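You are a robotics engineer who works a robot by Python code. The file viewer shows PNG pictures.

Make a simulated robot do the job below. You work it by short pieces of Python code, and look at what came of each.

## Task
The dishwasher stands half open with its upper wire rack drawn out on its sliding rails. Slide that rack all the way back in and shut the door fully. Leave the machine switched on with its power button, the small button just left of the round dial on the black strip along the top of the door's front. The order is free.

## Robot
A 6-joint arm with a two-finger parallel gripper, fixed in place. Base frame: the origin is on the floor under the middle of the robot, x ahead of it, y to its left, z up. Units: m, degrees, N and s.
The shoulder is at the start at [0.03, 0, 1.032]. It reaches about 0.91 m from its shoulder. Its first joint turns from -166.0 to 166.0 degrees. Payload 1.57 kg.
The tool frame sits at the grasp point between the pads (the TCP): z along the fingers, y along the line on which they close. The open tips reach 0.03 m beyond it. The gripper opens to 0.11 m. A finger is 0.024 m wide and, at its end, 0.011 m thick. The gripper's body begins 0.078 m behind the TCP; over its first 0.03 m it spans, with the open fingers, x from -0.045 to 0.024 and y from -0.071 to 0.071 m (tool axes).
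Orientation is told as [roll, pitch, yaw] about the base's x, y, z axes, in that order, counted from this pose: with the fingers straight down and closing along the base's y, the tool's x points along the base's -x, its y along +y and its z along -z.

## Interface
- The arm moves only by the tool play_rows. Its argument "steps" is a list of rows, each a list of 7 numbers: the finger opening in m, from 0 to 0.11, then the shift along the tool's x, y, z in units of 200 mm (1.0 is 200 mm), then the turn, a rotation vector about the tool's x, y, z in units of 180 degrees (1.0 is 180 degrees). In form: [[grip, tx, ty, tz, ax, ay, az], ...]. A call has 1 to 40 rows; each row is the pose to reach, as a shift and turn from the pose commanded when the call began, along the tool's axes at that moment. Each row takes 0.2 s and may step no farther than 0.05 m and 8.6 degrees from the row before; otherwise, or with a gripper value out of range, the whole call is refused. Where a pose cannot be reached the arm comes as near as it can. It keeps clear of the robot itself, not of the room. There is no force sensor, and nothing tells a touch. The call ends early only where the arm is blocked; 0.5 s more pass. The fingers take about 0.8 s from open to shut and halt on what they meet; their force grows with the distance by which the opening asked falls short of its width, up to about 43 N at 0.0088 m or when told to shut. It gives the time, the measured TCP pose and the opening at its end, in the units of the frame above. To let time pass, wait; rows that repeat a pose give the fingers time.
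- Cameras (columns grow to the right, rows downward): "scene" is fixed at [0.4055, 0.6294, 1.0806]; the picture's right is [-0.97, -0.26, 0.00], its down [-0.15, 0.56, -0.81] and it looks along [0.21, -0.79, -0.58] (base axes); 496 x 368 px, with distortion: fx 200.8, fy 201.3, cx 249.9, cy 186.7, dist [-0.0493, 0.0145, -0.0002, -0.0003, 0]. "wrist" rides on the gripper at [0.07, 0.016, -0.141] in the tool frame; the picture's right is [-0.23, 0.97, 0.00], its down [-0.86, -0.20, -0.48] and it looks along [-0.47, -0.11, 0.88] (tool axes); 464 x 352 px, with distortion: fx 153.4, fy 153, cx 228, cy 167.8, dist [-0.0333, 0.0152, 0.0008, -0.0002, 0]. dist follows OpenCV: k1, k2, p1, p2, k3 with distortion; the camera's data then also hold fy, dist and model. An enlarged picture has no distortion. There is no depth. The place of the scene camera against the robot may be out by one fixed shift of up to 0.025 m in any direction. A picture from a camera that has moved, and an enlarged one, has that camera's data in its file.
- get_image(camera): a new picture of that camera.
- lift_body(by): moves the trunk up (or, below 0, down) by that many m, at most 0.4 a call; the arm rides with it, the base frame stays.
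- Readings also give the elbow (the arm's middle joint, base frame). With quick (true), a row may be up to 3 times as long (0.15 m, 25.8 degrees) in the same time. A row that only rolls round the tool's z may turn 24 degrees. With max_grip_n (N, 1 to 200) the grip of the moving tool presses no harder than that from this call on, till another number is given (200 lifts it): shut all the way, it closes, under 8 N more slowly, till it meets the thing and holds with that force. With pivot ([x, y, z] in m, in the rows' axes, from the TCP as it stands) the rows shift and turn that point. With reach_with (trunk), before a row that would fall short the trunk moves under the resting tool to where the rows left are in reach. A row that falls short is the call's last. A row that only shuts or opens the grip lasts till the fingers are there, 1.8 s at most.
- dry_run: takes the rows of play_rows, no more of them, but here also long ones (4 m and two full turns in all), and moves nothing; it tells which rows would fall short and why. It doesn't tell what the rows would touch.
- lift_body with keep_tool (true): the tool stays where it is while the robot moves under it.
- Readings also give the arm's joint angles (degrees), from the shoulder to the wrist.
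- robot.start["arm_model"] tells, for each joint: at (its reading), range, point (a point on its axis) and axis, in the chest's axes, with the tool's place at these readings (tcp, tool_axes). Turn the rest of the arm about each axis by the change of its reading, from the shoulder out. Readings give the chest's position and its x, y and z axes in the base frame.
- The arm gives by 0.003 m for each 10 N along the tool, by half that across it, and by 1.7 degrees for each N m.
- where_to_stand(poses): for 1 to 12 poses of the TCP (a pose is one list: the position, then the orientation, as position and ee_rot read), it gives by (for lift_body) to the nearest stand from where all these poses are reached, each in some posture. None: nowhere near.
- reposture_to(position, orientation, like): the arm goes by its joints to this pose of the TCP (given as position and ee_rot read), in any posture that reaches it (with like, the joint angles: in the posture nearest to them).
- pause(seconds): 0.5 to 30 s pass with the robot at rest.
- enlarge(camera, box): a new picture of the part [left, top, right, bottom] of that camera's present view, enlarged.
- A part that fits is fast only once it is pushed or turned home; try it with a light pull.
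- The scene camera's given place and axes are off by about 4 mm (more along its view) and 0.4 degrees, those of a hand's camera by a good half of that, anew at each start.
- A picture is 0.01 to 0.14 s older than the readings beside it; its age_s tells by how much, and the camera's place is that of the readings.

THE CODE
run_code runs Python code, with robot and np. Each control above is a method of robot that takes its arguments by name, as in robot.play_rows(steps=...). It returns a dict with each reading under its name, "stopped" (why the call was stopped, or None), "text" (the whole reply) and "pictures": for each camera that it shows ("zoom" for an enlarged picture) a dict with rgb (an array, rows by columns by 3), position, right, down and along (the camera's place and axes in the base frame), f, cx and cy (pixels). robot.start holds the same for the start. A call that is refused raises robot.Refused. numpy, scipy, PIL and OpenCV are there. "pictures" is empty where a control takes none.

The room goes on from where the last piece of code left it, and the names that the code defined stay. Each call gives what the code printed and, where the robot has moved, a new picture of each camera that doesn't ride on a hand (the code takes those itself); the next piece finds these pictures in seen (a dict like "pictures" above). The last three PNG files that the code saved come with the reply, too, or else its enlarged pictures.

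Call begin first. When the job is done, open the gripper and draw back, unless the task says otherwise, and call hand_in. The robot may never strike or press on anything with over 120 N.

Request:
begin()

```text
The code runs in /workdir/runs/start0.
time_s: 0.0
position: [0.4661, -0.2021, 0.8786]
ee_rot: [0.0, 0.0, 0.0]
gripper_width: 0.1102
joint angles: [24.8, 32.9, 0.0, 97.9, -15.3, 57.5, -40.2]
elbow: [0.2293, -0.0902, 1.3007]
trunk travel left (down, up): [-0.025, 0.565]
chest position: [0.0006, 0.0001, 1.0312]
chest axes: [[1.0, 0.0, 0.0], [0.0, 1.0, 0.0], [0.0, 0.0, 1.0]]
at 0 s; pictures: scene
```

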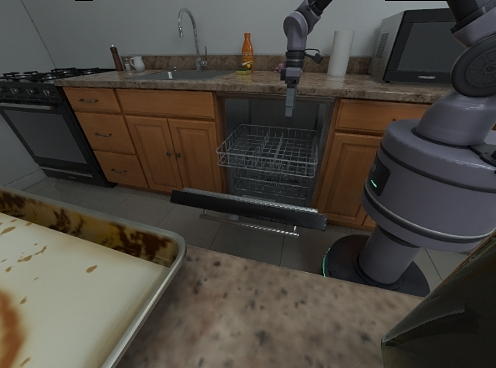

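```python
import pprint
def strip(d):
    if isinstance(d,dict): return {k:strip(v) for k,v in d.items() if k!='rgb'}
    return d
pprint.pprint(strip(robot.start))
from PIL import Image
w=robot.get_image(camera='wrist')
pprint.pprint(strip(w))
Image.fromarray(w['pictures']['wrist']['rgb']).resize((1392,1056),Image.LANCZOS).save('w.png')
z=robot.enlarge(camera='scene',box=[150,60,350,260])
pprint.pprint(strip(z))
Image.fromarray(z['pictures']['zoom']['rgb']).save('z.png')
```

```text
{'arm_model': {'at': [24.81, 32.85, 0.0, 97.91, -15.34, 57.51, -40.16],
               'axis': [[0.0, 0.0, -1.0],
                        [0.4196, 0.9077, 0.0],
                        [0.0, 0.0, 0.0],
                        [0.4196, 0.9077, 0.0],
                        [0.6875, -0.3178, -0.6529],
                        [0.5585, 0.6618, -0.5001],
                        [0.0001, 0.0, -1.0]],
               'point': [[0.03, 0.0, -0.1619],
                         [0.03, 0.0, 0.0],
                         [0.0807, -0.0234, 0.0865],
                         [0.2268, -0.091, 0.2685],
                         [0.3182, -0.1332, 0.23],
                         [0.4663, -0.2017, 0.0893],
                         [0.4663, -0.2017, 0.0193]],
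               'range': [[-164.0, 164.0],
                         [-84.0, 118.0],
                         [0.0, 0.0],
                         [2.0, 147.0],
                         [-164.0, 164.0],
                         [-164.0, 164.0],
                         [-172.0, 172.0]],
               'slides': [False, False, False, False, False, False, False],
               'tcp': [0.4663, -0.2017, -0.1537],
               'tool_axes': [[-1.0, -0.0001, -0.0001],
                             [-0.0001, 1.0, 0.0],
                             [0.0001, 0.0, -1.0]]},
 'chest axes': [[1.0, 0.0, 0.0], [0.0, 1.0, 0.0], [0.0, 0.0, 1.0]],
 'chest position': [0.0006, 0.0001, 1.0312],
 'ee_rot': [0.0, 0.0, 0.0],
 'elbow': [0.2293, -0.0902, 1.3007],
 'gripper_width': 0.1102,
 'joint angles': [24.8, 32.9, 0.0, 97.9, -15.3, 57.5, -40.2],
 'pictures': {'scene': {'age_s': 0.049,
                        'along': array([ 0.2098, -0.7862, -0.5812]),
                        'cx': 249.9,
                        'cy': 186.7,
                        'dist': array([-0.0493,  0.0145, -0.0002, -0.0003,  0.    ]),
                        'down': array([-0.1499,  0.5616, -0.8138]),
                        'f': 200.8,
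                        'fy': 201.3,
                        'model': 'radial',
                        'position': array([0.4055, 0.6294, 1.0806]),
                        'right': array([-0.9662, -0.2579,  0.    ])},
              'wrist': {'age_s': 0.034,
                        'along': array([ 0.4657, -0.1093, -0.8782]),
                        'cx': 228.0,
                        'cy': 167.8,
                        'dist': array([-0.0333,  0.0152,  0.0008, -0.0002,  0.    ]),
                        'down': array([ 0.8551, -0.2001,  0.4784]),
                        'f': 153.4,
                        'fy': 153.0,
                        'model': 'radial',
                        'position': array([ 0.396 , -0.185 ,  1.0192]),
                        'right': array([ 2.280e-01,  9.737e-01, -3.000e-04])}},
 'position': [0.4661, -0.2021, 0.8786],
 'stopped': None,
 'text': 'time_s: 0.0\n'
         'position: [0.4661, -0.2021, 0.8786]\n'
         'ee_rot: [0.0, 0.0, 0.0]\n'
         'gripper_width: 0.1102\n'
         'joint angles: [24.8, 32.9, 0.0, 97.9, -15.3, 57.5, -40.2]\n'
         'elbow: [0.2293, -0.0902, 1.3007]\n'
         'trunk travel left (down, up): [-0.025, 0.565]\n'
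         'chest position: [0.0006, 0.0001, 1.0312]\n'
         'chest axes: [[1.0, 0.0, 0.0], [0.0, 1.0, 0.0], [0.0, 0.0, 1.0]]',
 'time_s': 0.0,
 'trunk travel left (down, up)': [-0.025, 0.565]}
{'pictures': {'wrist': {'age_s': 0.034,
                        'along': array([ 0.4657, -0.1093, -0.8782]),
                        'cx': 228.0,
                        'cy': 167.8,
                        'dist': array([-0.0333,  0.0152,  0.0008, -0.0002,  0.    ]),
                        'down': array([ 0.8551, -0.2001,  0.4784]),
                        'f': 153.4,
                        'fy': 153.0,
                        'model': 'radial',
                        'position': array([ 0.396 , -0.185 ,  1.0192]),
                        'right': array([ 2.280e-01,  9.737e-01, -3.000e-04])}},
 'stopped': None,
 'taken': '',
 'text': 'taken'}
{'1.81 times; it has an f, cx and cy of its own': '',
 'pictures': {'zoom': {'age_s': 0.049,
                       'along': array([ 0.2098, -0.7862, -0.5812]),
                       'cx': 247.6,
                       'cy': 234.3,
                       'down': array([-0.1499,  0.5616, -0.8138]),
                       'f': 362.5,
                       'position': array([0.4055, 0.6294, 1.0806]),
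                       'right': array([-0.9662, -0.2579,  0.    ])}},
 'stopped': None,
 'text': '1.81 times; it has an f, cx and cy of its own'}
at 0 s; pictures: w.png, z.png
```

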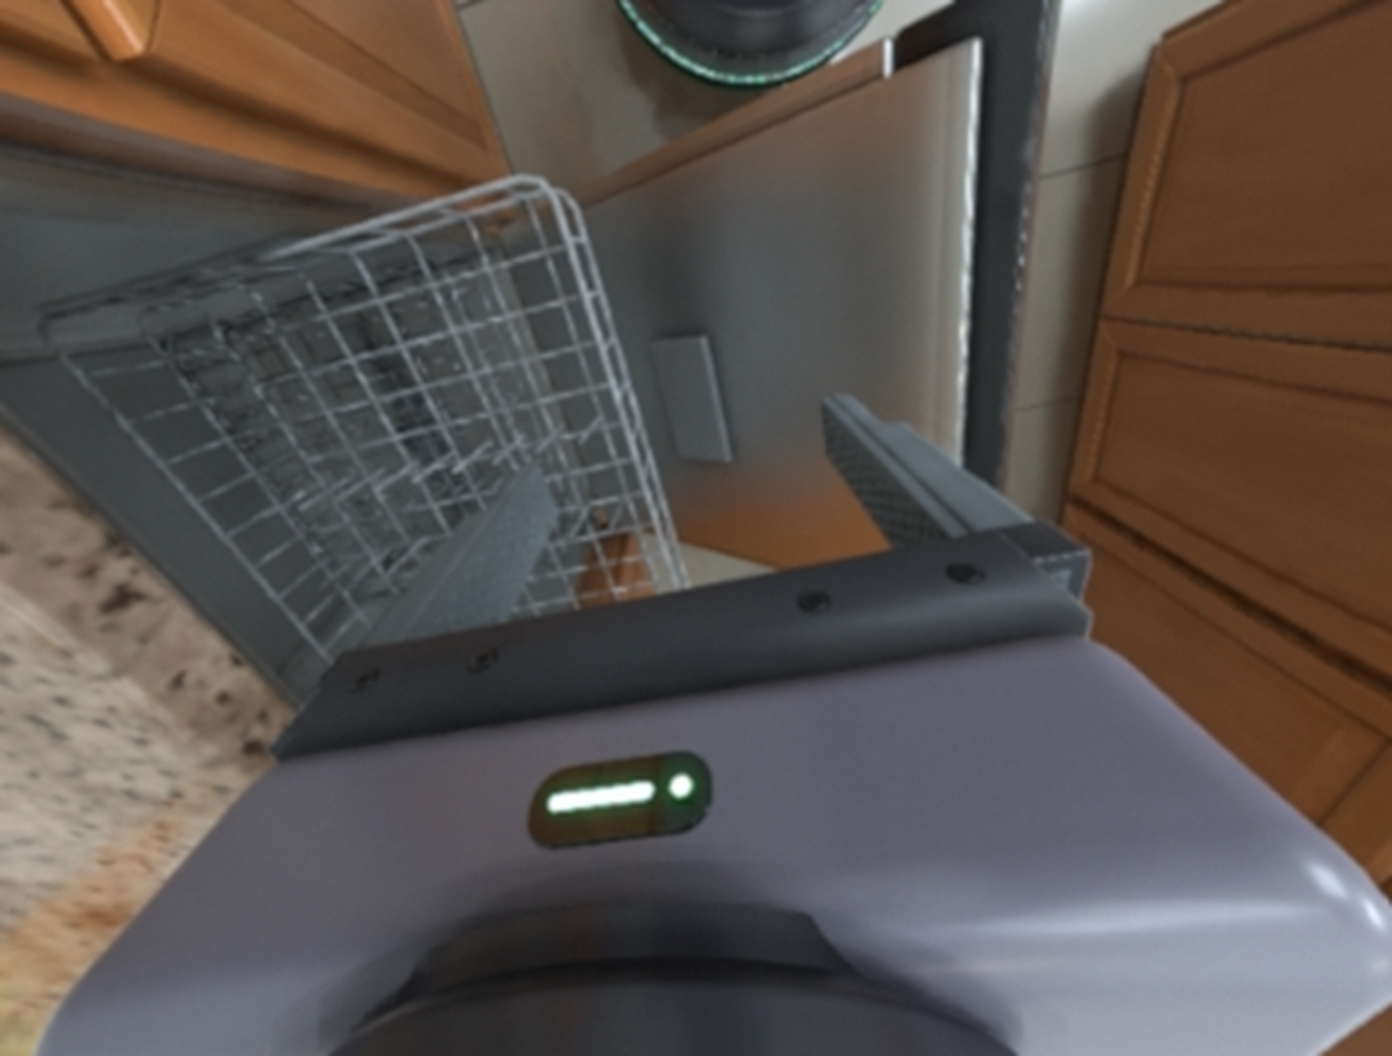

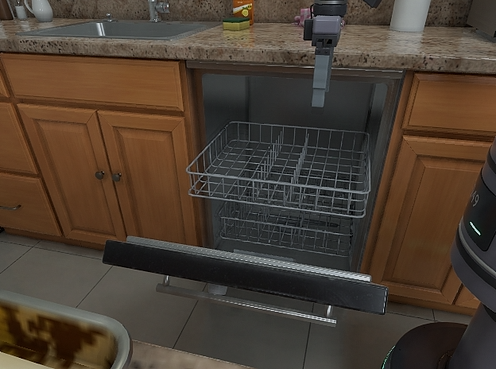

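```python
import cv2
from scipy.spatial.transform import Rotation as Rot
def ray(p,u,v):
    if 'dist' in p and p['dist'] is not None:
        K=np.array([[p['f'],0,p['cx']],[0,p.get('fy',p['f']),p['cy']],[0,0,1]])
        x,y=cv2.undistortPointsIter(np.array([[[u,v]]],float),K,np.array(p['dist'],float),None,None,(3,100,1e-9))[0,0]
    else:
        x=(u-p['cx'])/p['f'];y=(v-p['cy'])/p.get('fy',p['f'])
    d=np.array(p['along'])+x*np.array(p['right'])+y*np.array(p['down'])
    return np.array(p['position']),d/np.linalg.norm(d)
def proj(p,X):
    X=np.atleast_2d(np.array(X,float))-p['position']
    c=np.stack([X@p['right'],X@p['down'],X@p['along']],1)
    K=np.array([[p['f'],0,p['cx']],[0,p.get('fy',p['f']),p['cy']],[0,0,1]])
    d=np.array(p['dist'],float) if 'dist' in p else np.zeros(5)
    return cv2.projectPoints(c,np.zeros(3),np.zeros(3),K,d)[0][:,0]
def tri(*obs):
    A=np.zeros((3,3));b=np.zeros(3);R=[]
    for p,u,v in obs:
        o,d=ray(p,u,v);M=np.eye(3)-np.outer(d,d);A+=M;b+=M@o;R.append((o,M))
    X=np.linalg.solve(A,b)
    return X.round(4),[round(float(np.linalg.norm(M@(X-o))),4) for o,M in R]
def onplane(p,u,v,ax,val):
    o,d=ray(p,u,v);return (o+d*(val-o[ax])/d[ax]).round(4)
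def zoom(cam,box,name=None,k=2):
    p=robot.enlarge(camera=cam,box=box)['pictures']['zoom']
    im=Image.fromarray(p['rgb'])
    q=dict(p)
    if k!=1:
        im=im.resize((im.width*k,im.height*k),Image.LANCZOS)
        q['f']=p['f']*k;q['cx']=(p['cx']+.5)*k-.5;q['cy']=(p['cy']+.5)*k-.5
        if 'fy' in p:q['fy']=p['fy']*k
        q['rgb']=np.array(im)
    if name: im.save(name)
    return q
s1=zoom('scene',[205,110,335,206],'a.png')
s2=zoom('scene',[160,160,340,260],'b.png')
w1=zoom('wrist',[0,0,360,240],'c.png')
print(strip(s1),strip(s2),strip(w1))
```

```text
{'position': array([0.4055, 0.6294, 1.0806]), 'right': array([-0.9662, -0.2579,  0.    ]), 'down': array([-0.1499,  0.5616, -0.8138]), 'along': array([ 0.2098, -0.7862, -0.5812]), 'f': 1512.6, 'cx': 341.3, 'cy': 588.5, 'age_s': 0.049} {'position': array([0.4055, 0.6294, 1.0806]), 'right': array([-0.9662, -0.2579,  0.    ]), 'down': array([-0.1499,  0.5616, -0.8138]), 'along': array([ 0.2098, -0.7862, -0.5812]), 'f': 1089.6, 'cx': 495.7, 'cy': 240.7, 'age_s': 0.049} {'position': array([ 0.396 , -0.185 ,  1.0192]), 'right': array([ 2.280e-01,  9.737e-01, -3.000e-04]), 'down': array([ 0.8551, -0.2001,  0.4784]), 'along': array([ 0.4657, -0.1093, -0.8782]), 'f': 393.6, 'cx': 583.3, 'cy': 480.5, 'age_s': 0.034}
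at 0 s; pictures: a.png, b.png, c.png
```

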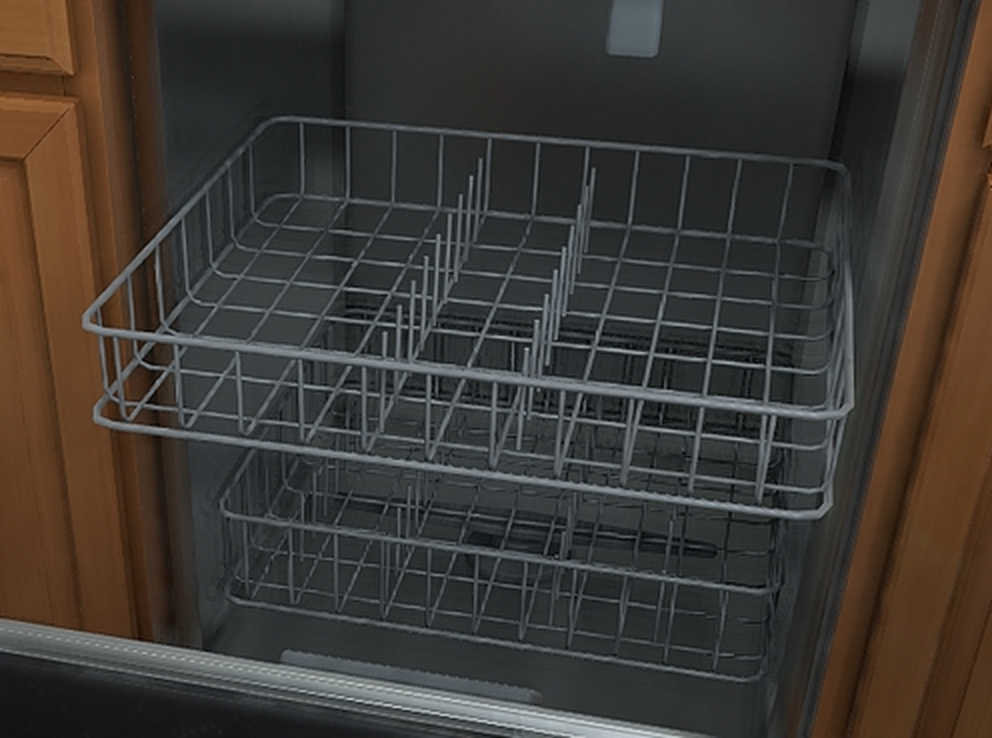

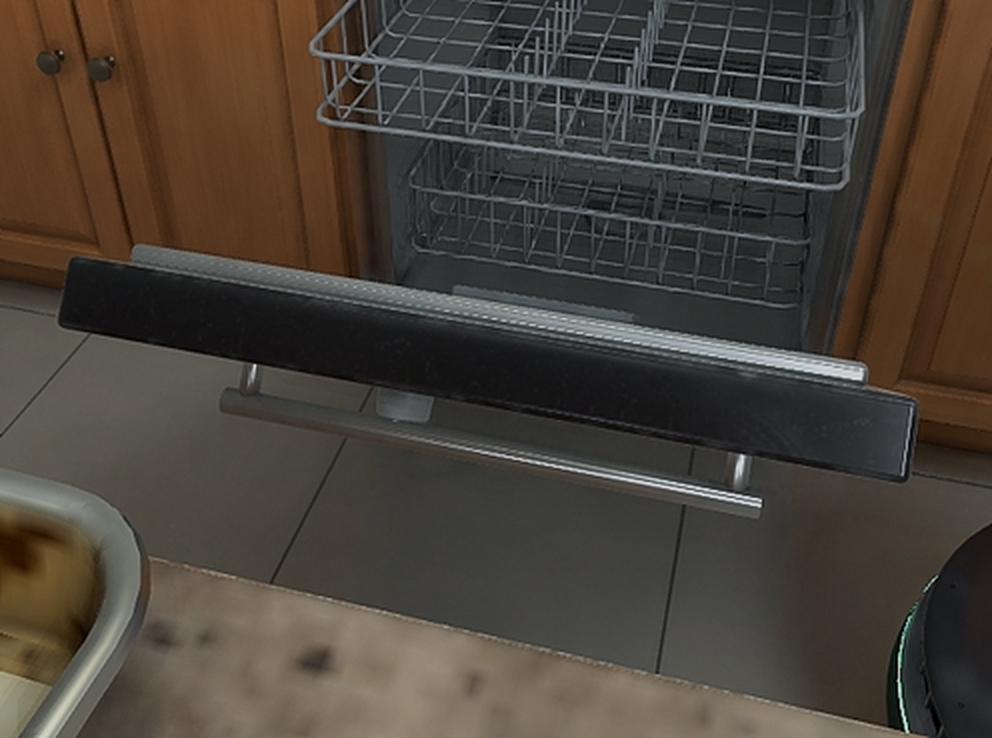

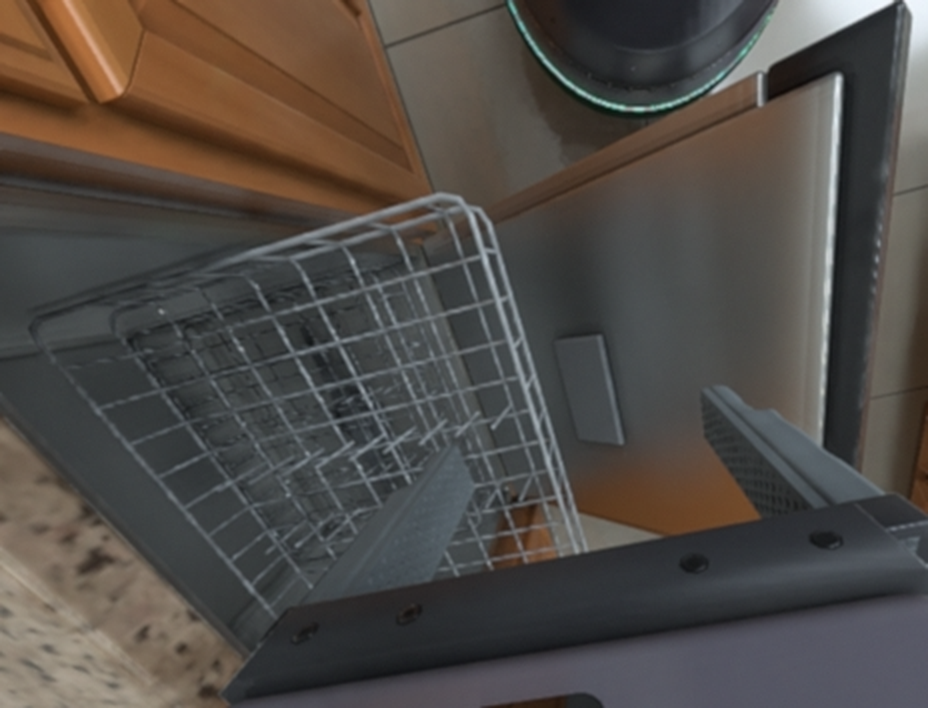

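```python
print('rack top front near corner',tri((s1,846,410),(w1,445,197)))
print('rack bottom front near corner',tri((s1,826,513),(w1,480,211)))
print('rack top back near corner',tri((s1,843,167),(w1,33,325)))
print('door top inner corner',tri((s2,917,400),(w1,900,3)))
print('door liner corner',tri((s2,866,365),(w1,838,73)))
for z in [0.62,0.65,0.68]:
    print(z,onplane(s1,88,324,2,z),onplane(s1,846,410,2,z),onplane(s1,272,119,2,z),onplane(s1,843,167,2,z))
s3=zoom('scene',[200,50,380,160],'a.png')
```

```text
rack top front near corner (array([ 0.3153, -0.2891,  0.6053]), [0.0027, 0.0027])
rack bottom front near corner (array([ 0.3179, -0.2768,  0.5336]), [0.0057, 0.0057])
rack top back near corner (array([ 0.3201, -0.708 ,  0.6189]), [0.0042, 0.0042])
door top inner corner (array([0.2813, 0.0788, 0.6002]), [0.0031, 0.0031])
door liner corner (array([0.3091, 0.042 , 0.5913]), [0.0021, 0.0021])
0.62 [ 0.823  -0.2534  0.62  ] [ 0.3154 -0.2616  0.62  ] [ 0.8268 -0.7004  0.62  ] [ 0.316  -0.7069  0.62  ]
0.65 [ 0.7958 -0.1959  0.65  ] [ 0.3213 -0.2036  0.65  ] [ 0.7994 -0.6138  0.65  ] [ 0.3218 -0.6198  0.65  ]
0.68 [ 0.7686 -0.1384  0.68  ] [ 0.3271 -0.1455  0.68  ] [ 0.772  -0.5272  0.68  ] [ 0.3276 -0.5328  0.68  ]
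at 0 s; pictures: a.png
```

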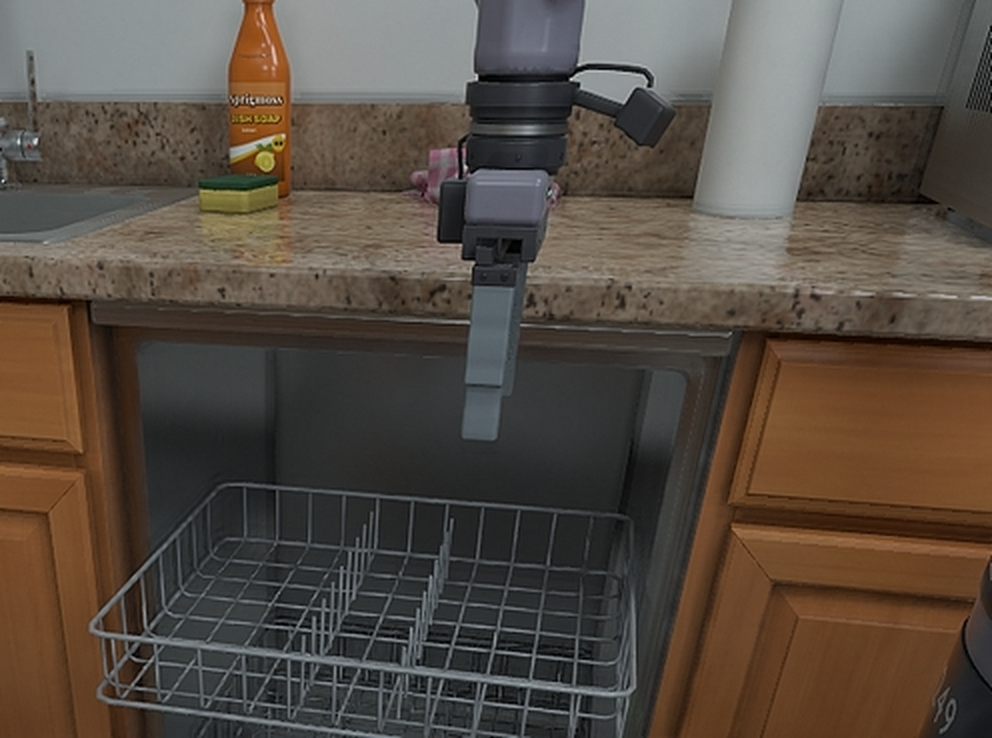

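```python
R0=np.diag([-1.,1,-1])
def R_from(e): return Rot.from_euler('xyz',e,degrees=True).as_matrix()@R0
def e_from(R): return Rot.from_matrix(R@R0.T).as_euler('xyz',degrees=True)
def R_zx(z,x):
    z=np.array(z,float);z/=np.linalg.norm(z);x=np.array(x,float);x-=z*(x@z);x/=np.linalg.norm(x)
    return np.stack([x,np.cross(z,x),z],1)
S=dict(p=np.array(robot.start['position']),R=R_from(robot.start['ee_rot']),g=0.11,q=robot.start['joint angles'],last=robot.start)
AM=robot.start['arm_model']
def fk(q,chest=None):
    chest=np.array(S['last']['chest position']) if chest is None else chest
    T=np.eye(4);pts=[]
    for i in range(7):
        a=np.array(AM['axis'][i]);pt=np.array(AM['point'][i])
        pts.append((T@np.r_[pt,1])[:3]+chest)
        if np.linalg.norm(a)<.5: continue
        R=Rot.from_rotvec(a/np.linalg.norm(a)*np.radians(q[i]-AM['at'][i])).as_matrix()
        M=np.eye(4);M[:3,:3]=R;M[:3,3]=pt-R@pt;T=T@M
    return (T@np.r_[AM['tcp'],1])[:3]+chest,T[:3,:3]@np.array(AM['tool_axes']).T,np.array(pts)
from scipy.optimize import least_squares
def ik(p,R,q0,chest=None):
    idx=[0,1,3,4,5,6]
    def f(x):
        q=np.zeros(7);q[idx]=x;pp,RR,_=fk(q,chest)
        return np.r_[pp-p,0.3*Rot.from_matrix(RR@R.T).as_rotvec()]
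    r=least_squares(f,np.array(q0,float)[idx]);q=np.zeros(7);q[idx]=r.x
    return q,float(np.linalg.norm(r.fun))
def path(wps,step=0.03,ang=6):
    out=[];p,R=S['p'],S['R']
    for (p1,R1) in wps:
        p1=np.array(p1,float);R1=R if R1 is None else R1
        rv=Rot.from_matrix(R.T@R1).as_rotvec()
        n=max(1,int(np.ceil(max(np.linalg.norm(p1-p)/step,np.degrees(np.linalg.norm(rv))/ang)-1e-9)))
        for i in range(1,n+1): out.append((p+(p1-p)*i/n,R@Rot.from_rotvec(rv*i/n).as_matrix()))
        p,R=p1,R1
    return out
def rows_of(ps,g):
    return [[float(g)]+list(map(float,S['R'].T@(p-S['p'])/0.2))+list(map(float,Rot.from_matrix(S['R'].T@R).as_rotvec()/np.pi)) for p,R in ps]
def report(r):
    print('t',r['time_s'],'pos',r['position'],'rot',r['ee_rot'],'g',r['gripper_width'],'q',r['joint angles'],'chest',r['chest position'][2],'stopped',r['stopped'],'err mm',((np.array(r['position'])-S['p'])*1000).round(1),'deg',np.degrees(Rot.from_matrix(R_from(r['ee_rot'])@S['R'].T).as_rotvec()).round(1))
def sync(r):
    S['p']=np.array(r['position']);S['R']=R_from(r['ee_rot']);S['q']=r['joint angles'];S['last']=r
def go(wps,g=None,step=0.03,ang=6,**kw):
    g=S['g'] if g is None else g
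    ps=path(wps,step,ang)
    while ps:
        c,ps=ps[:40],ps[40:]
        r=robot.play_rows(steps=rows_of(c,g),**kw)
        S['g']=g;S['q']=r['joint angles'];S['last']=r;S['p'],S['R']=c[-1]
        report(r)
        if r['stopped'] or np.linalg.norm(np.array(r['position'])-S['p'])>0.015:
            print('!!',r['text']);sync(r);return r
    return r
def dry(wps,step=0.05,ang=8):
    ps=path(wps,step,ang)
    print(robot.dry_run(steps=rows_of(ps[:40],S['g']))['text'],len(ps))
    q=S['q']
    for i,(p,R) in enumerate(ps):
        q,e=ik(p,R,q)
        if i%3==0 or i==len(ps)-1:
            pts=fk(q)[2];print(i,q.round(0),round(e,4),'elbow',pts[3].round(2),'wrist',pts[5].round(2))
def wrist(name='w.png',k=2):
    p=robot.get_image(camera='wrist')['pictures']['wrist']
    im=Image.fromarray(p['rgb']).resize((464*k,352*k),Image.LANCZOS);im.save(name)
    q=dict(p);q['f']=p['f']*k;q['fy']=p['fy']*k;q['cx']=(p['cx']+.5)*k-.5;q['cy']=(p['cy']+.5)*k-.5;q['rgb']=np.array(im)
    return q
sc=robot.start['pictures']['scene']
print('finger tip',proj(s3,[[0.4661,-0.2021+0.066,0.8486],[0.4661,-0.2021-0.055,0.8486]]))
for z in (0.9,0.92):
    print('island edge',onplane(sc,190,246,2,z),onplane(sc,420,297,2,z))
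    print('counter edge',onplane(s3,100,262,2,z),onplane(s3,900,295,2,z))
def Rpush(a): 
    a=np.radians(a);return R_zx([0,-np.sin(a),-np.cos(a)],[0,-np.cos(a),np.sin(a)])
print(e_from(Rpush(60)))
dry([([0.52,-0.15,0.85],Rpush(20)),([0.55,-0.18,0.72],Rpush(55)),([0.55,-0.24,0.61],Rpush(60)),([0.55,-0.53,0.61],Rpush(60))])
```

```text
finger tip [[471.62868972 459.07378009]
 [488.86940829 413.11347128]]
island edge [0.5055 0.5105 0.9   ] [0.28   0.5095 0.9   ]
counter edge [ 0.9059 -0.5395  0.9   ] [ 0.13   -0.5522  0.9   ]
island edge [0.4945 0.5237 0.92  ] [0.2939 0.5228 0.92  ]
counter edge [ 0.8504 -0.4101  0.92  ] [ 0.1605 -0.4214  0.92  ]
[ 0. 60. 90.]
would fall short: row 26 (row 26: the arm is stretched; short by 0.032 m and 0.0 degrees; no clear posture reaches the last pose from here; it does with the tool turned by [0.0, -15.0, 26.0] degrees about the base axes; with reach_with the robot looks for a place from which the rows are in reach) 26
0 [ 23.  34.   0.  97. -18.  59. -45.] 0.0 elbow [ 0.23 -0.09  1.3 ] wrist [ 0.48 -0.19  1.12]
3 [ 19.  36.   0.  95. -25.  60. -59.] 0.0 elbow [ 0.25 -0.07  1.29] wrist [ 0.5  -0.16  1.11]
6 [ 14.  37.   0.  94. -32.  59. -72.] 0.0 elbow [ 0.26 -0.06  1.28] wrist [ 0.51 -0.12  1.1 ]
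9 [ 10.  38.   0.  95. -38.  57. -84.] 0.0 elbow [ 0.27 -0.04  1.28] wrist [ 0.52 -0.09  1.09]
12 [  5.  43.   0.  96. -53.  53. -80.] 0.0 elbow [ 0.29 -0.02  1.26] wrist [ 0.53 -0.05  1.04]
15 [ -1.  62.   0.  87. -82.  65. -56.] 0.0 elbow [0.35 0.   1.16] wrist [0.54 0.01 0.91]
18 [  1.  82.   0.  71. -96.  72. -51.] 0.0 elbow [ 0.38 -0.01  1.04] wrist [ 0.55 -0.01  0.77]
21 [  14.   91.    0.   58. -103.   68.  -54.] 0.0 elbow [ 0.36 -0.08  0.99] wrist [ 0.55 -0.13  0.73]
24 [ 28. 104.   0.  28. -98.  59. -75.] 0.0 elbow [ 0.32 -0.15  0.91] wrist [ 0.55 -0.27  0.73]
25 [ 32. 110.   0.  13. -92.  56. -85.] 0.0131 elbow [ 0.29 -0.16  0.88] wrist [ 0.54 -0.31  0.74]
at 0 s; pictures: scene
```

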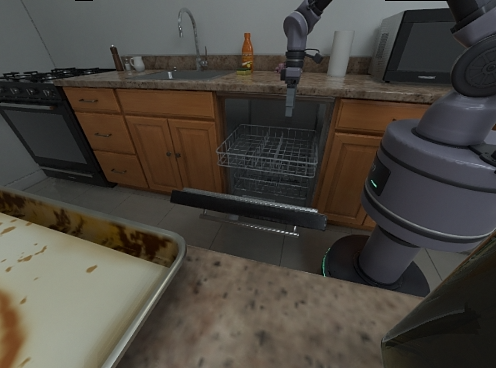

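```python
def Rp(a,b=0):
    # tilt a from straight down towards -y, then turned by b about z (towards +x)
    return Rot.from_euler('z',b,degrees=True).as_matrix()@Rpush(a)
dry([([0.47,-0.15,0.85],Rp(20,10)),([0.47,-0.18,0.72],Rp(55,20)),([0.47,-0.24,0.61],Rp(55,20)),([0.47,-0.56,0.61],Rp(55,20))])
go([([0.47,-0.10,0.86],Rp(35,0))],ang=8)
wa=wrist('a.png')
go([([0.50,-0.12,0.76],Rp(65,0))],ang=8)
wb=wrist('b.png')
```

```text
every row is in reach 28
0 [ 24.  33.   0.  98. -18.  58. -45.] 0.0 elbow [ 0.23 -0.09  1.3 ] wrist [ 0.47 -0.19  1.12]
3 [ 20.  33.   0.  99. -24.  57. -59.] 0.0 elbow [ 0.24 -0.07  1.3 ] wrist [ 0.48 -0.16  1.11]
6 [ 16.  33.   0. 102. -31.  53. -71.] 0.0 elbow [ 0.24 -0.06  1.3 ] wrist [ 0.48 -0.13  1.1 ]
9 [ 12.  32.   0. 106. -37.  48. -83.] 0.0 elbow [ 0.24 -0.04  1.3 ] wrist [ 0.47 -0.09  1.09]
12 [  9.  31.   0. 111. -44.  41. -93.] 0.0 elbow [ 0.24 -0.03  1.31] wrist [ 0.46 -0.07  1.08]
15 [   2.   45.    0.  119. -101.   45.  -36.] 0.0 elbow [ 0.3  -0.01  1.25] wrist [ 0.42 -0.02  0.96]
18 [   2.   66.    0.  113. -129.   64.  -19.] 0.0 elbow [ 0.36 -0.01  1.14] wrist [ 0.4  -0.01  0.82]
21 [  15.   78.    0.  101. -142.   64.  -18.] 0.0 elbow [ 0.36 -0.09  1.07] wrist [ 0.4  -0.1   0.75]
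24 [  32.   80.    0.   89. -151.   55.  -24.] 0.0 elbow [ 0.32 -0.18  1.05] wrist [ 0.4  -0.24  0.75]
27 [  45.   87.    0.   65. -147.   36.  -32.] 0.0 elbow [ 0.27 -0.24  1.01] wrist [ 0.4  -0.37  0.75]
t 2.8 pos [0.4715, -0.1008, 0.8577] rot [0.3, 35.0, 90.4] g 0.1102 q [-4.9, 35.0, 0.0, 108.6, -63.2, 59.6, -65.9] chest 1.0312 stopped None err mm [ 1.5 -0.8 -2.3] deg [-0.   0.2  0.2]
t 4.1 pos [0.5006, -0.1207, 0.7585] rot [-0.4, 65.0, 89.7] g 0.1102 q [-12.0, 65.4, 0.0, 92.4, -93.8, 84.6, -47.3] chest 1.0312 stopped None err mm [ 0.6 -0.7 -1.5] deg [-0.  -0.2  0.1]
at 4 s; pictures: scene, a.png, b.png
```

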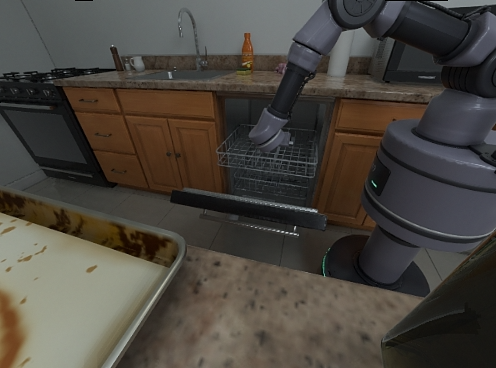

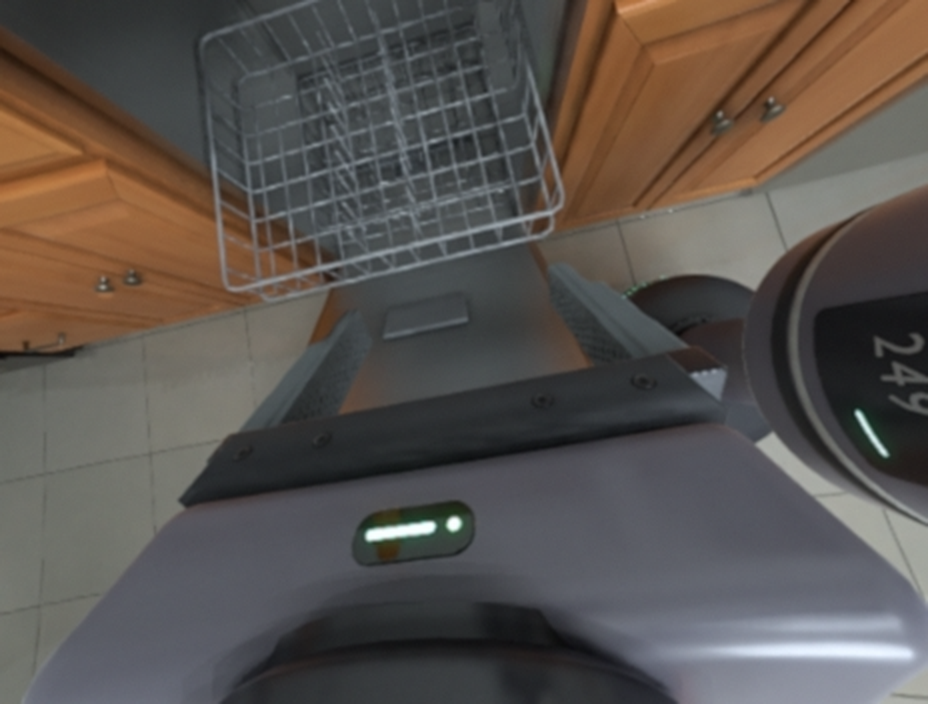

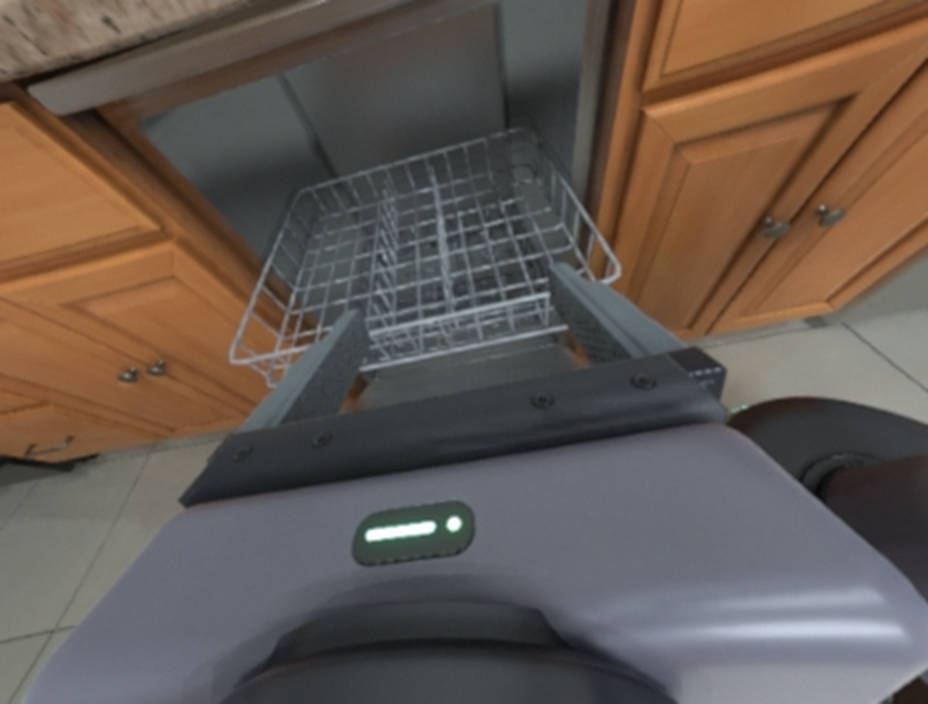

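```python
print('near front top',tri((w1,445,197),(wa,560,204),(wb,617,276)))
print('far front top',tri((wa,229,288),(wb,233,360)))
print('far back top',tri((wa,203,40),(wb,298,192)))
print('near back top',tri((w1,33,325),(wb,526,130)))
print('knob',tri((wa,722,124),(wb,773,230)),tri((wa,771,108),(wb,829,216)),tri((wa,133,278),(wb,156,368)))
print('cab door corner',tri((wa,617,5),(wb,645,108)),tri((wa,105,161),(wb,174,241)))
wb2=zoom('wrist',[100,50,330,210],'a.png')
s4=zoom('scene',[205,90,335,186],'b.png')
```

```text
near front top (array([ 0.3137, -0.2944,  0.5768]), [0.002, 0.0038, 0.0022])
far front top (array([ 0.8396, -0.2762,  0.5964]), [0.0011, 0.0011])
far back top (array([ 0.8403, -0.7261,  0.6019]), [0.002, 0.002])
near back top (array([ 0.3212, -0.7404,  0.5941]), [0.0014, 0.0014])
knob (array([-0.018 , -0.4195,  0.4703]), [0.0008, 0.0008]) (array([-0.0933, -0.4194,  0.4759]), [0.0036, 0.0036]) (array([ 1.1703, -0.403 ,  0.4808]), [0.0008, 0.0008])
cab door corner (array([ 0.2503, -0.4324,  0.7082]), [0.0012, 0.0012]) (array([ 0.9111, -0.4425,  0.6974]), [0.0011, 0.0011])
at 4 s; pictures: a.png, b.png
```

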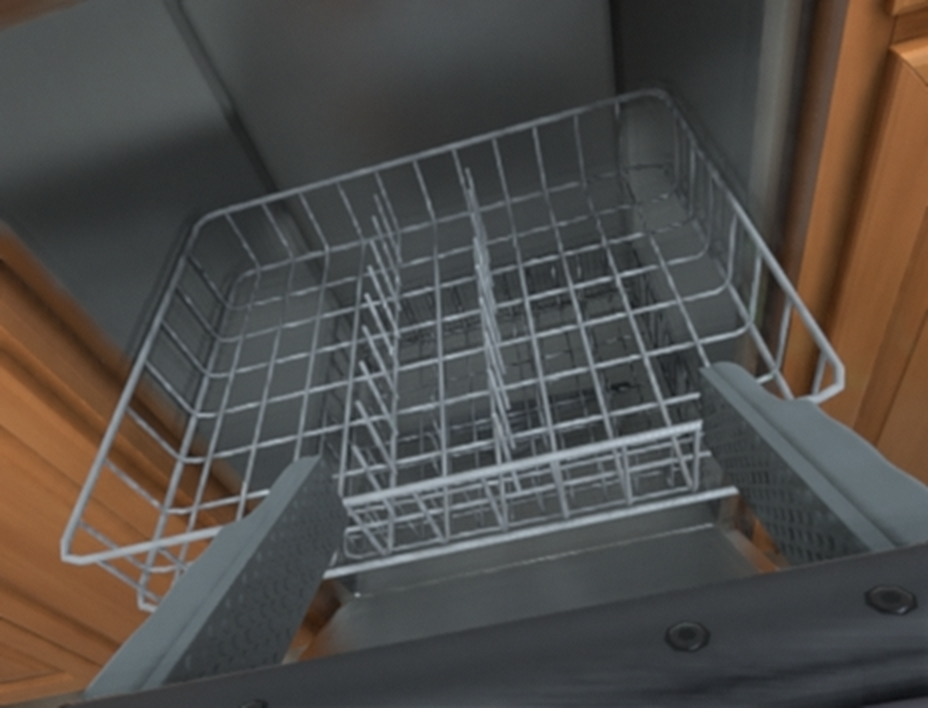

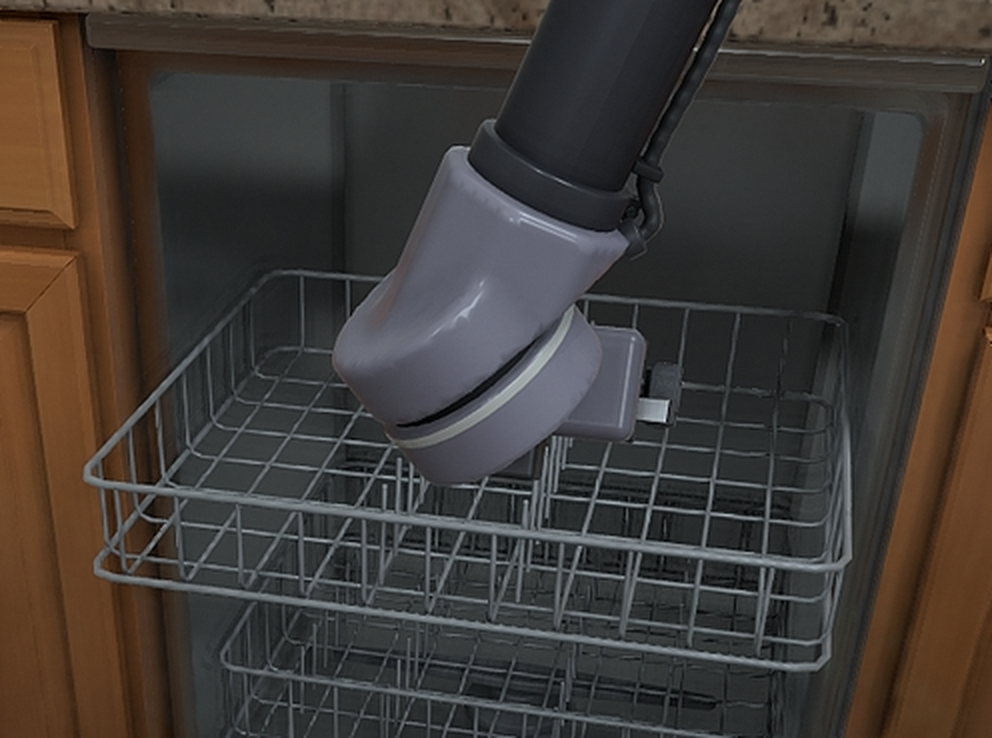

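```python
go([(S['p'],None)],g=0.0)
go([([0.48,-0.19,0.71],Rp(55,15))])
wc=zoom('wrist',[110,40,340,215],'a.png')
go([([0.48,-0.20,0.625],Rp(55,15))])
wd=zoom('wrist',[110,40,340,215],'b.png')
s5=zoom('scene',[225,110,335,192],'c.png')
```

```text
t 5.4 pos [0.5006, -0.1205, 0.7583] rot [-0.4, 65.0, 89.8] g 0.0 q [-12.1, 65.3, 0.0, 92.5, -93.9, 84.5, -47.2] chest 1.0312 stopped None err mm [ 0.6 -0.5 -1.7] deg [-0.  -0.2  0.2]
t 6.8 pos [0.4775, -0.1909, 0.7094] rot [-0.3, 54.9, 104.9] g 0.0 q [-0.3, 62.3, 0.0, 110.6, -116.7, 62.5, -25.3] chest 1.0312 stopped None err mm [-2.5 -0.9 -0.6] deg [ 0.1 -0.1  0.1]
t 7.9 pos [0.4798, -0.2002, 0.6253] rot [-0.2, 55.1, 104.6] g 0.0 q [1.2, 76.3, 0.0, 100.0, -120.8, 63.4, -21.4] chest 1.0312 stopped None err mm [-0.2 -0.2  0.3] deg [-0.1 -0.1 -0.2]
at 8 s; pictures: scene, a.png, b.png, c.png
```

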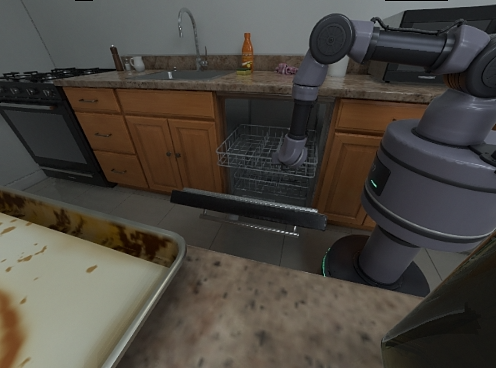

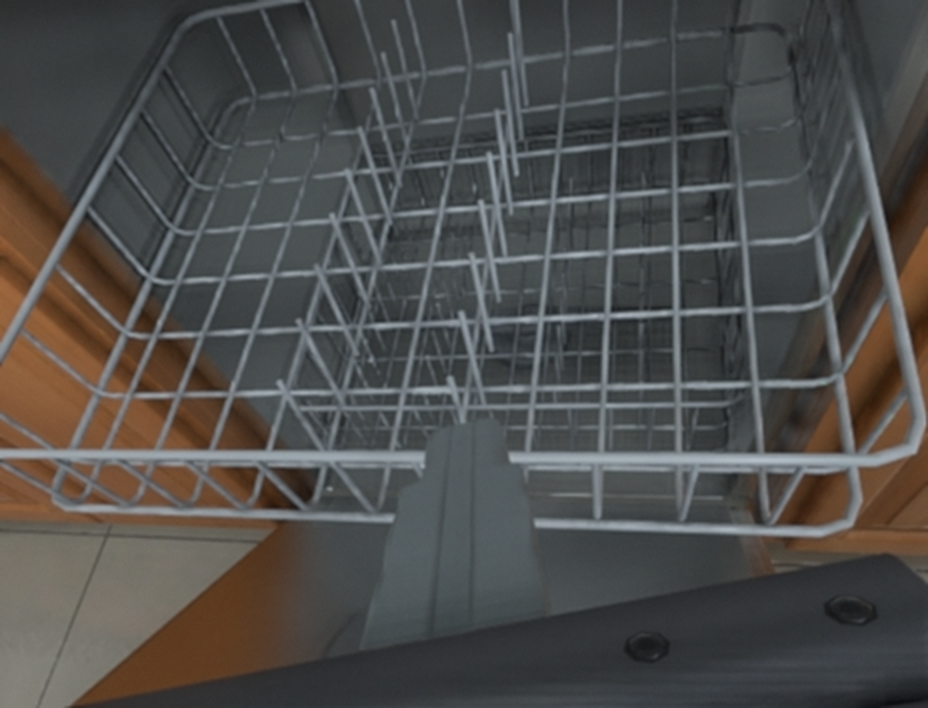

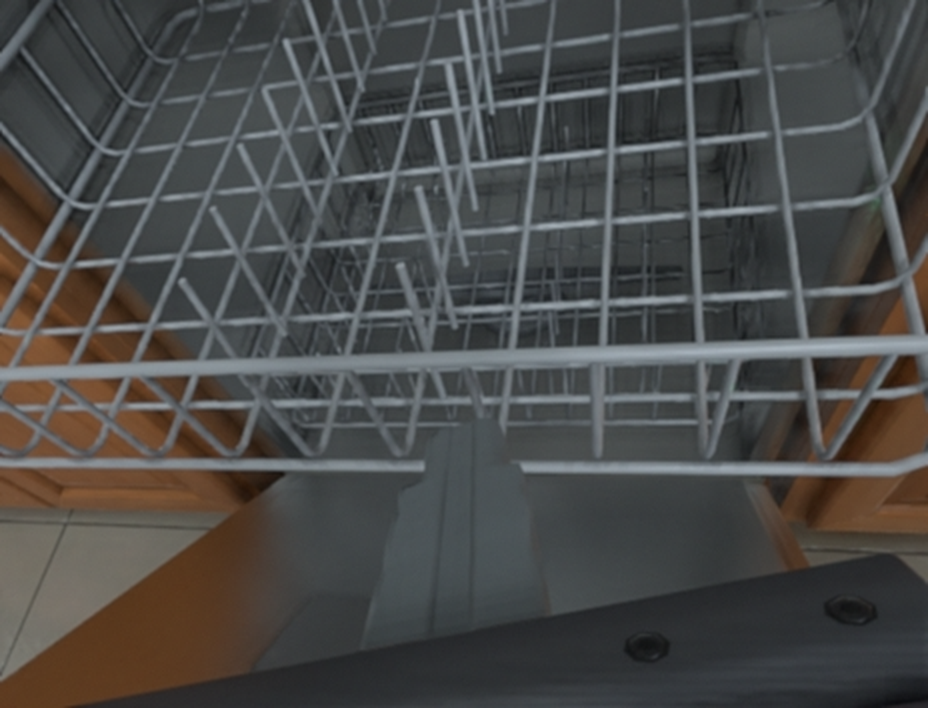

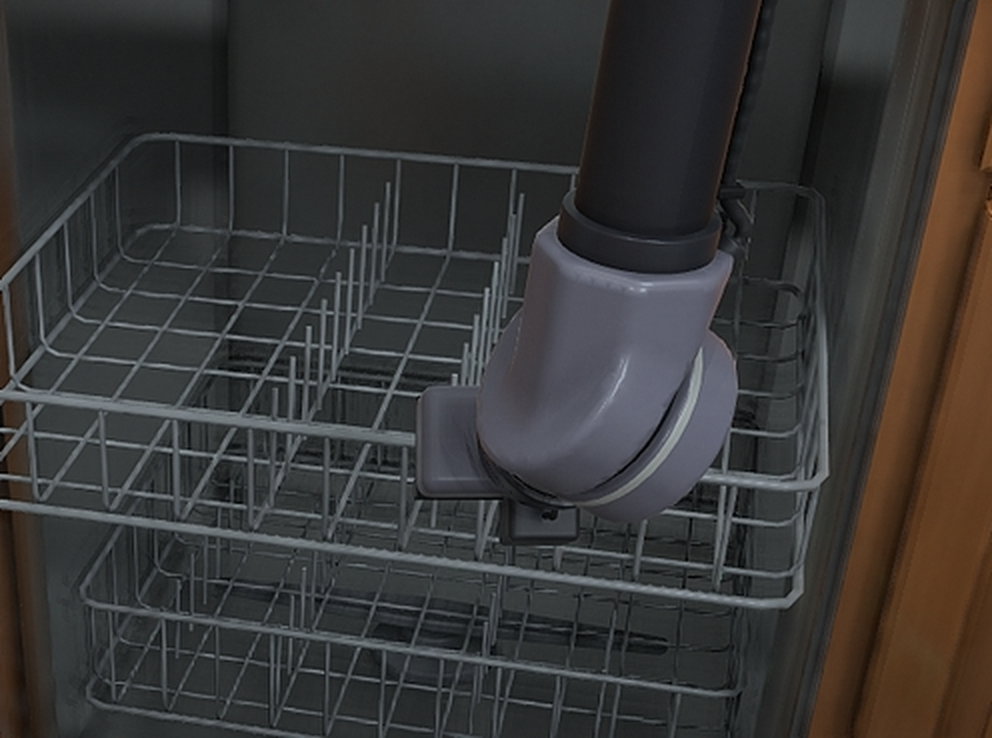

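```python
def fitline(obs,x0):
    # line along base x through (y,z)
    def f(v):
        out=[]
        for p,u,w in obs:
            o,d=ray(p,u,w);n=np.cross(d,[1,0,0]);n/=np.linalg.norm(n);out.append(n@(np.array([0,v[0],v[1]])-o))
        return out
    r=least_squares(f,x0);return r.x.round(4),(r.fun*1000).round(1)
print('top',fitline([(wc,200,457),(wc,597,459),(wc,800,460),(wd,140,369),(wd,597,354),(wd,890,345),(wb2,400,491),(wb2,690,427)],[-.28,.59]))
print('bottom',fitline([(wc,200,513),(wc,597,526),(wc,800,530),(wd,140,463),(wd,597,468),(wd,850,470),(wb2,400,558),(wb2,690,500)],[-.28,.59]))
print(tri((wc,597,459),(wd,597,354)),tri((wc,451,378),(wd,402,266)))
tip=S['p']+0.03*S['R'][:,2]
print(tip,proj(wd,[tip,tip+0.012*S['R'][:,0],tip+0.012*S['R'][:,0]+0.006*S['R'][:,1]]))
```

```text
top (array([-0.2668,  0.602 ]), array([ 1.3, -0.4, -1. ,  0.9, -0.2, -0.5,  0.4, -0.6]))
bottom (array([-0.2673,  0.527 ]), array([ 1.2,  0.1, -1.8,  1.1,  0.2, -0.5, -0.3,  0. ]))
(array([ 0.4532, -0.2677,  0.6012]), [0.0003, 0.0003]) (array([ 0.5328, -0.3204,  0.595 ]), [0.0001, 0.0001])
[ 0.48636036 -0.2237372   0.60779271] [[478.32773128 457.06402291]
 [469.06509089 420.25684155]
 [488.95488784 415.77377893]]
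at 8 s; pictures: none, as the robot has not moved
```

```python
RP=Rp(65,15)
def tcp_for(tip,R): return np.array(tip)-0.03*R[:,2]
dry([(tcp_for([0.478,-0.245,0.601],RP),RP),(tcp_for([0.478,-0.57,0.601],RP),RP)])
go([(tcp_for([0.478,-0.245,0.601],RP),RP)],step=0.01,ang=3)
we=zoom('wrist',[110,40,340,215],'a.png')
go([(tcp_for([0.478,-0.32,0.601],RP),RP)],step=0.008)
wf=zoom('wrist',[110,40,340,215],'b.png')
```

```text
every row is in reach 9
0 [   1.   80.    0.   98. -124.   70.  -21.] 0.0 elbow [ 0.37 -0.01  1.06] wrist [ 0.42 -0.01  0.74]
3 [  14.   84.    0.   93. -139.   75.  -24.] 0.0 elbow [ 0.36 -0.09  1.03] wrist [ 0.41 -0.1   0.72]
6 [  32.   86.    0.   81. -149.   66.  -29.] 0.0 elbow [ 0.32 -0.18  1.02] wrist [ 0.41 -0.24  0.72]
8 [  41.   91.    0.   65. -149.   54.  -33.] 0.0 elbow [ 0.29 -0.22  0.99] wrist [ 0.41 -0.33  0.72]
t 9.1 pos [0.4709, -0.2175, 0.6134] rot [0.0, 65.0, 105.0] g 0.0 q [0.8, 83.9, 0.0, 95.6, -127.2, 76.7, -22.0] chest 1.0312 stopped None err mm [-0.1  1.2 -0.3] deg [-0. -0. -0.]
t 11.4 pos [0.4706, -0.2923, 0.6127] rot [-0.1, 65.0, 105.0] g 0.0 q [11.7, 84.2, 0.0, 94.1, -137.4, 75.9, -23.0] chest 1.0312 stopped None err mm [-0.4  1.4 -1. ] deg [ 0.  -0.   0.1]
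at 11 s; pictures: scene, a.png, b.png
```

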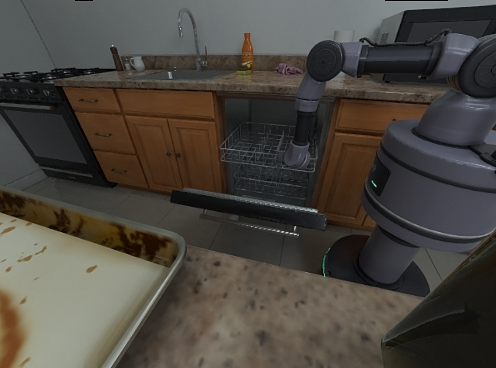

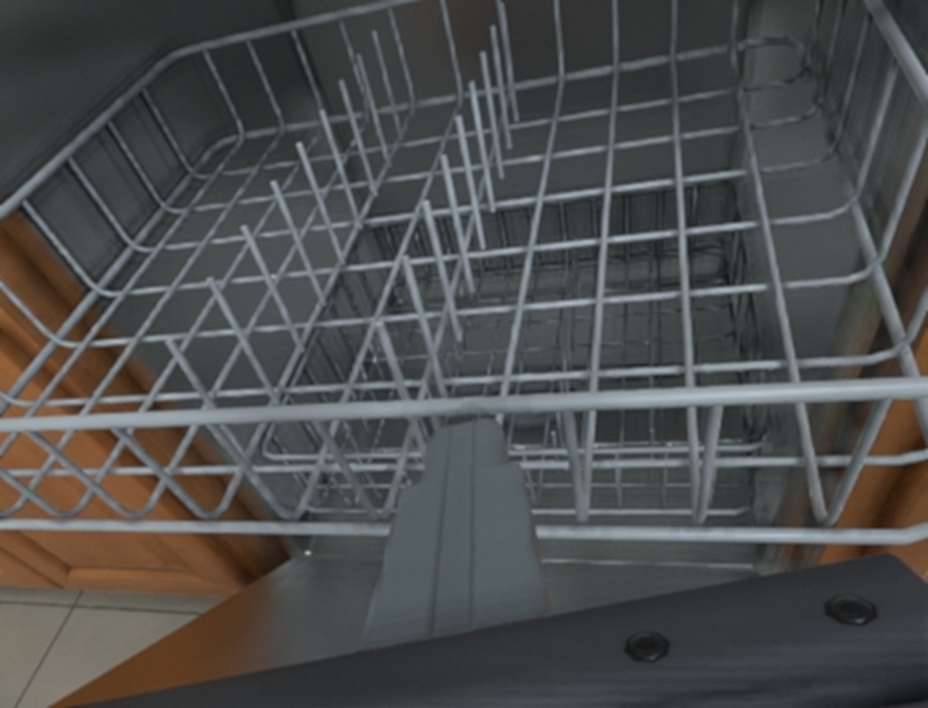

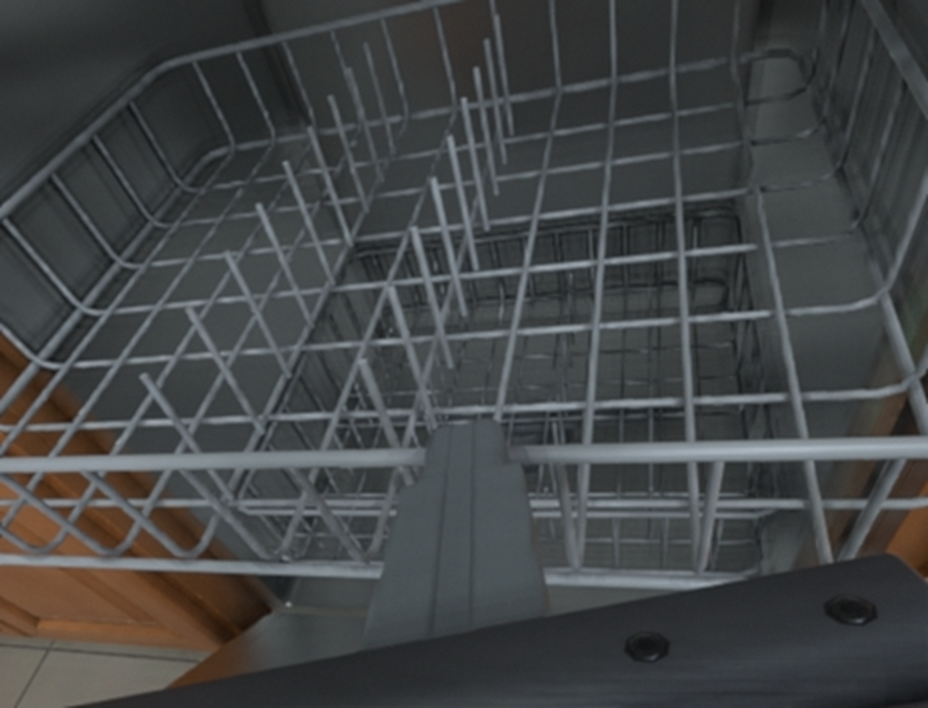

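```python
go([(tcp_for([0.478,-0.40,0.601],RP),RP)],step=0.01)
wg=zoom('wrist',[110,40,340,215],'a.png')
go([(tcp_for([0.478,-0.45,0.601],RP),RP)],step=0.008)
wh=wrist('b.png')
s6=zoom('scene',[205,80,335,206],'c.png')
```

```text
t 13.3 pos [0.471, -0.3735, 0.6133] rot [0.0, 65.0, 105.1] g 0.0 q [22.7, 84.9, 0.0, 88.8, -145.3, 72.2, -25.7] chest 1.0312 stopped None err mm [ 0.   0.2 -0.4] deg [-0.   0.   0.1]
t 15.1 pos [0.4704, -0.4229, 0.6127] rot [0.0, 65.0, 105.1] g 0.0 q [28.7, 86.0, 0.0, 83.7, -148.3, 68.4, -27.5] chest 1.0312 stopped None err mm [-0.6  0.8 -1. ] deg [-0.   0.   0.1]
at 15 s; pictures: scene, a.png, b.png, c.png
```

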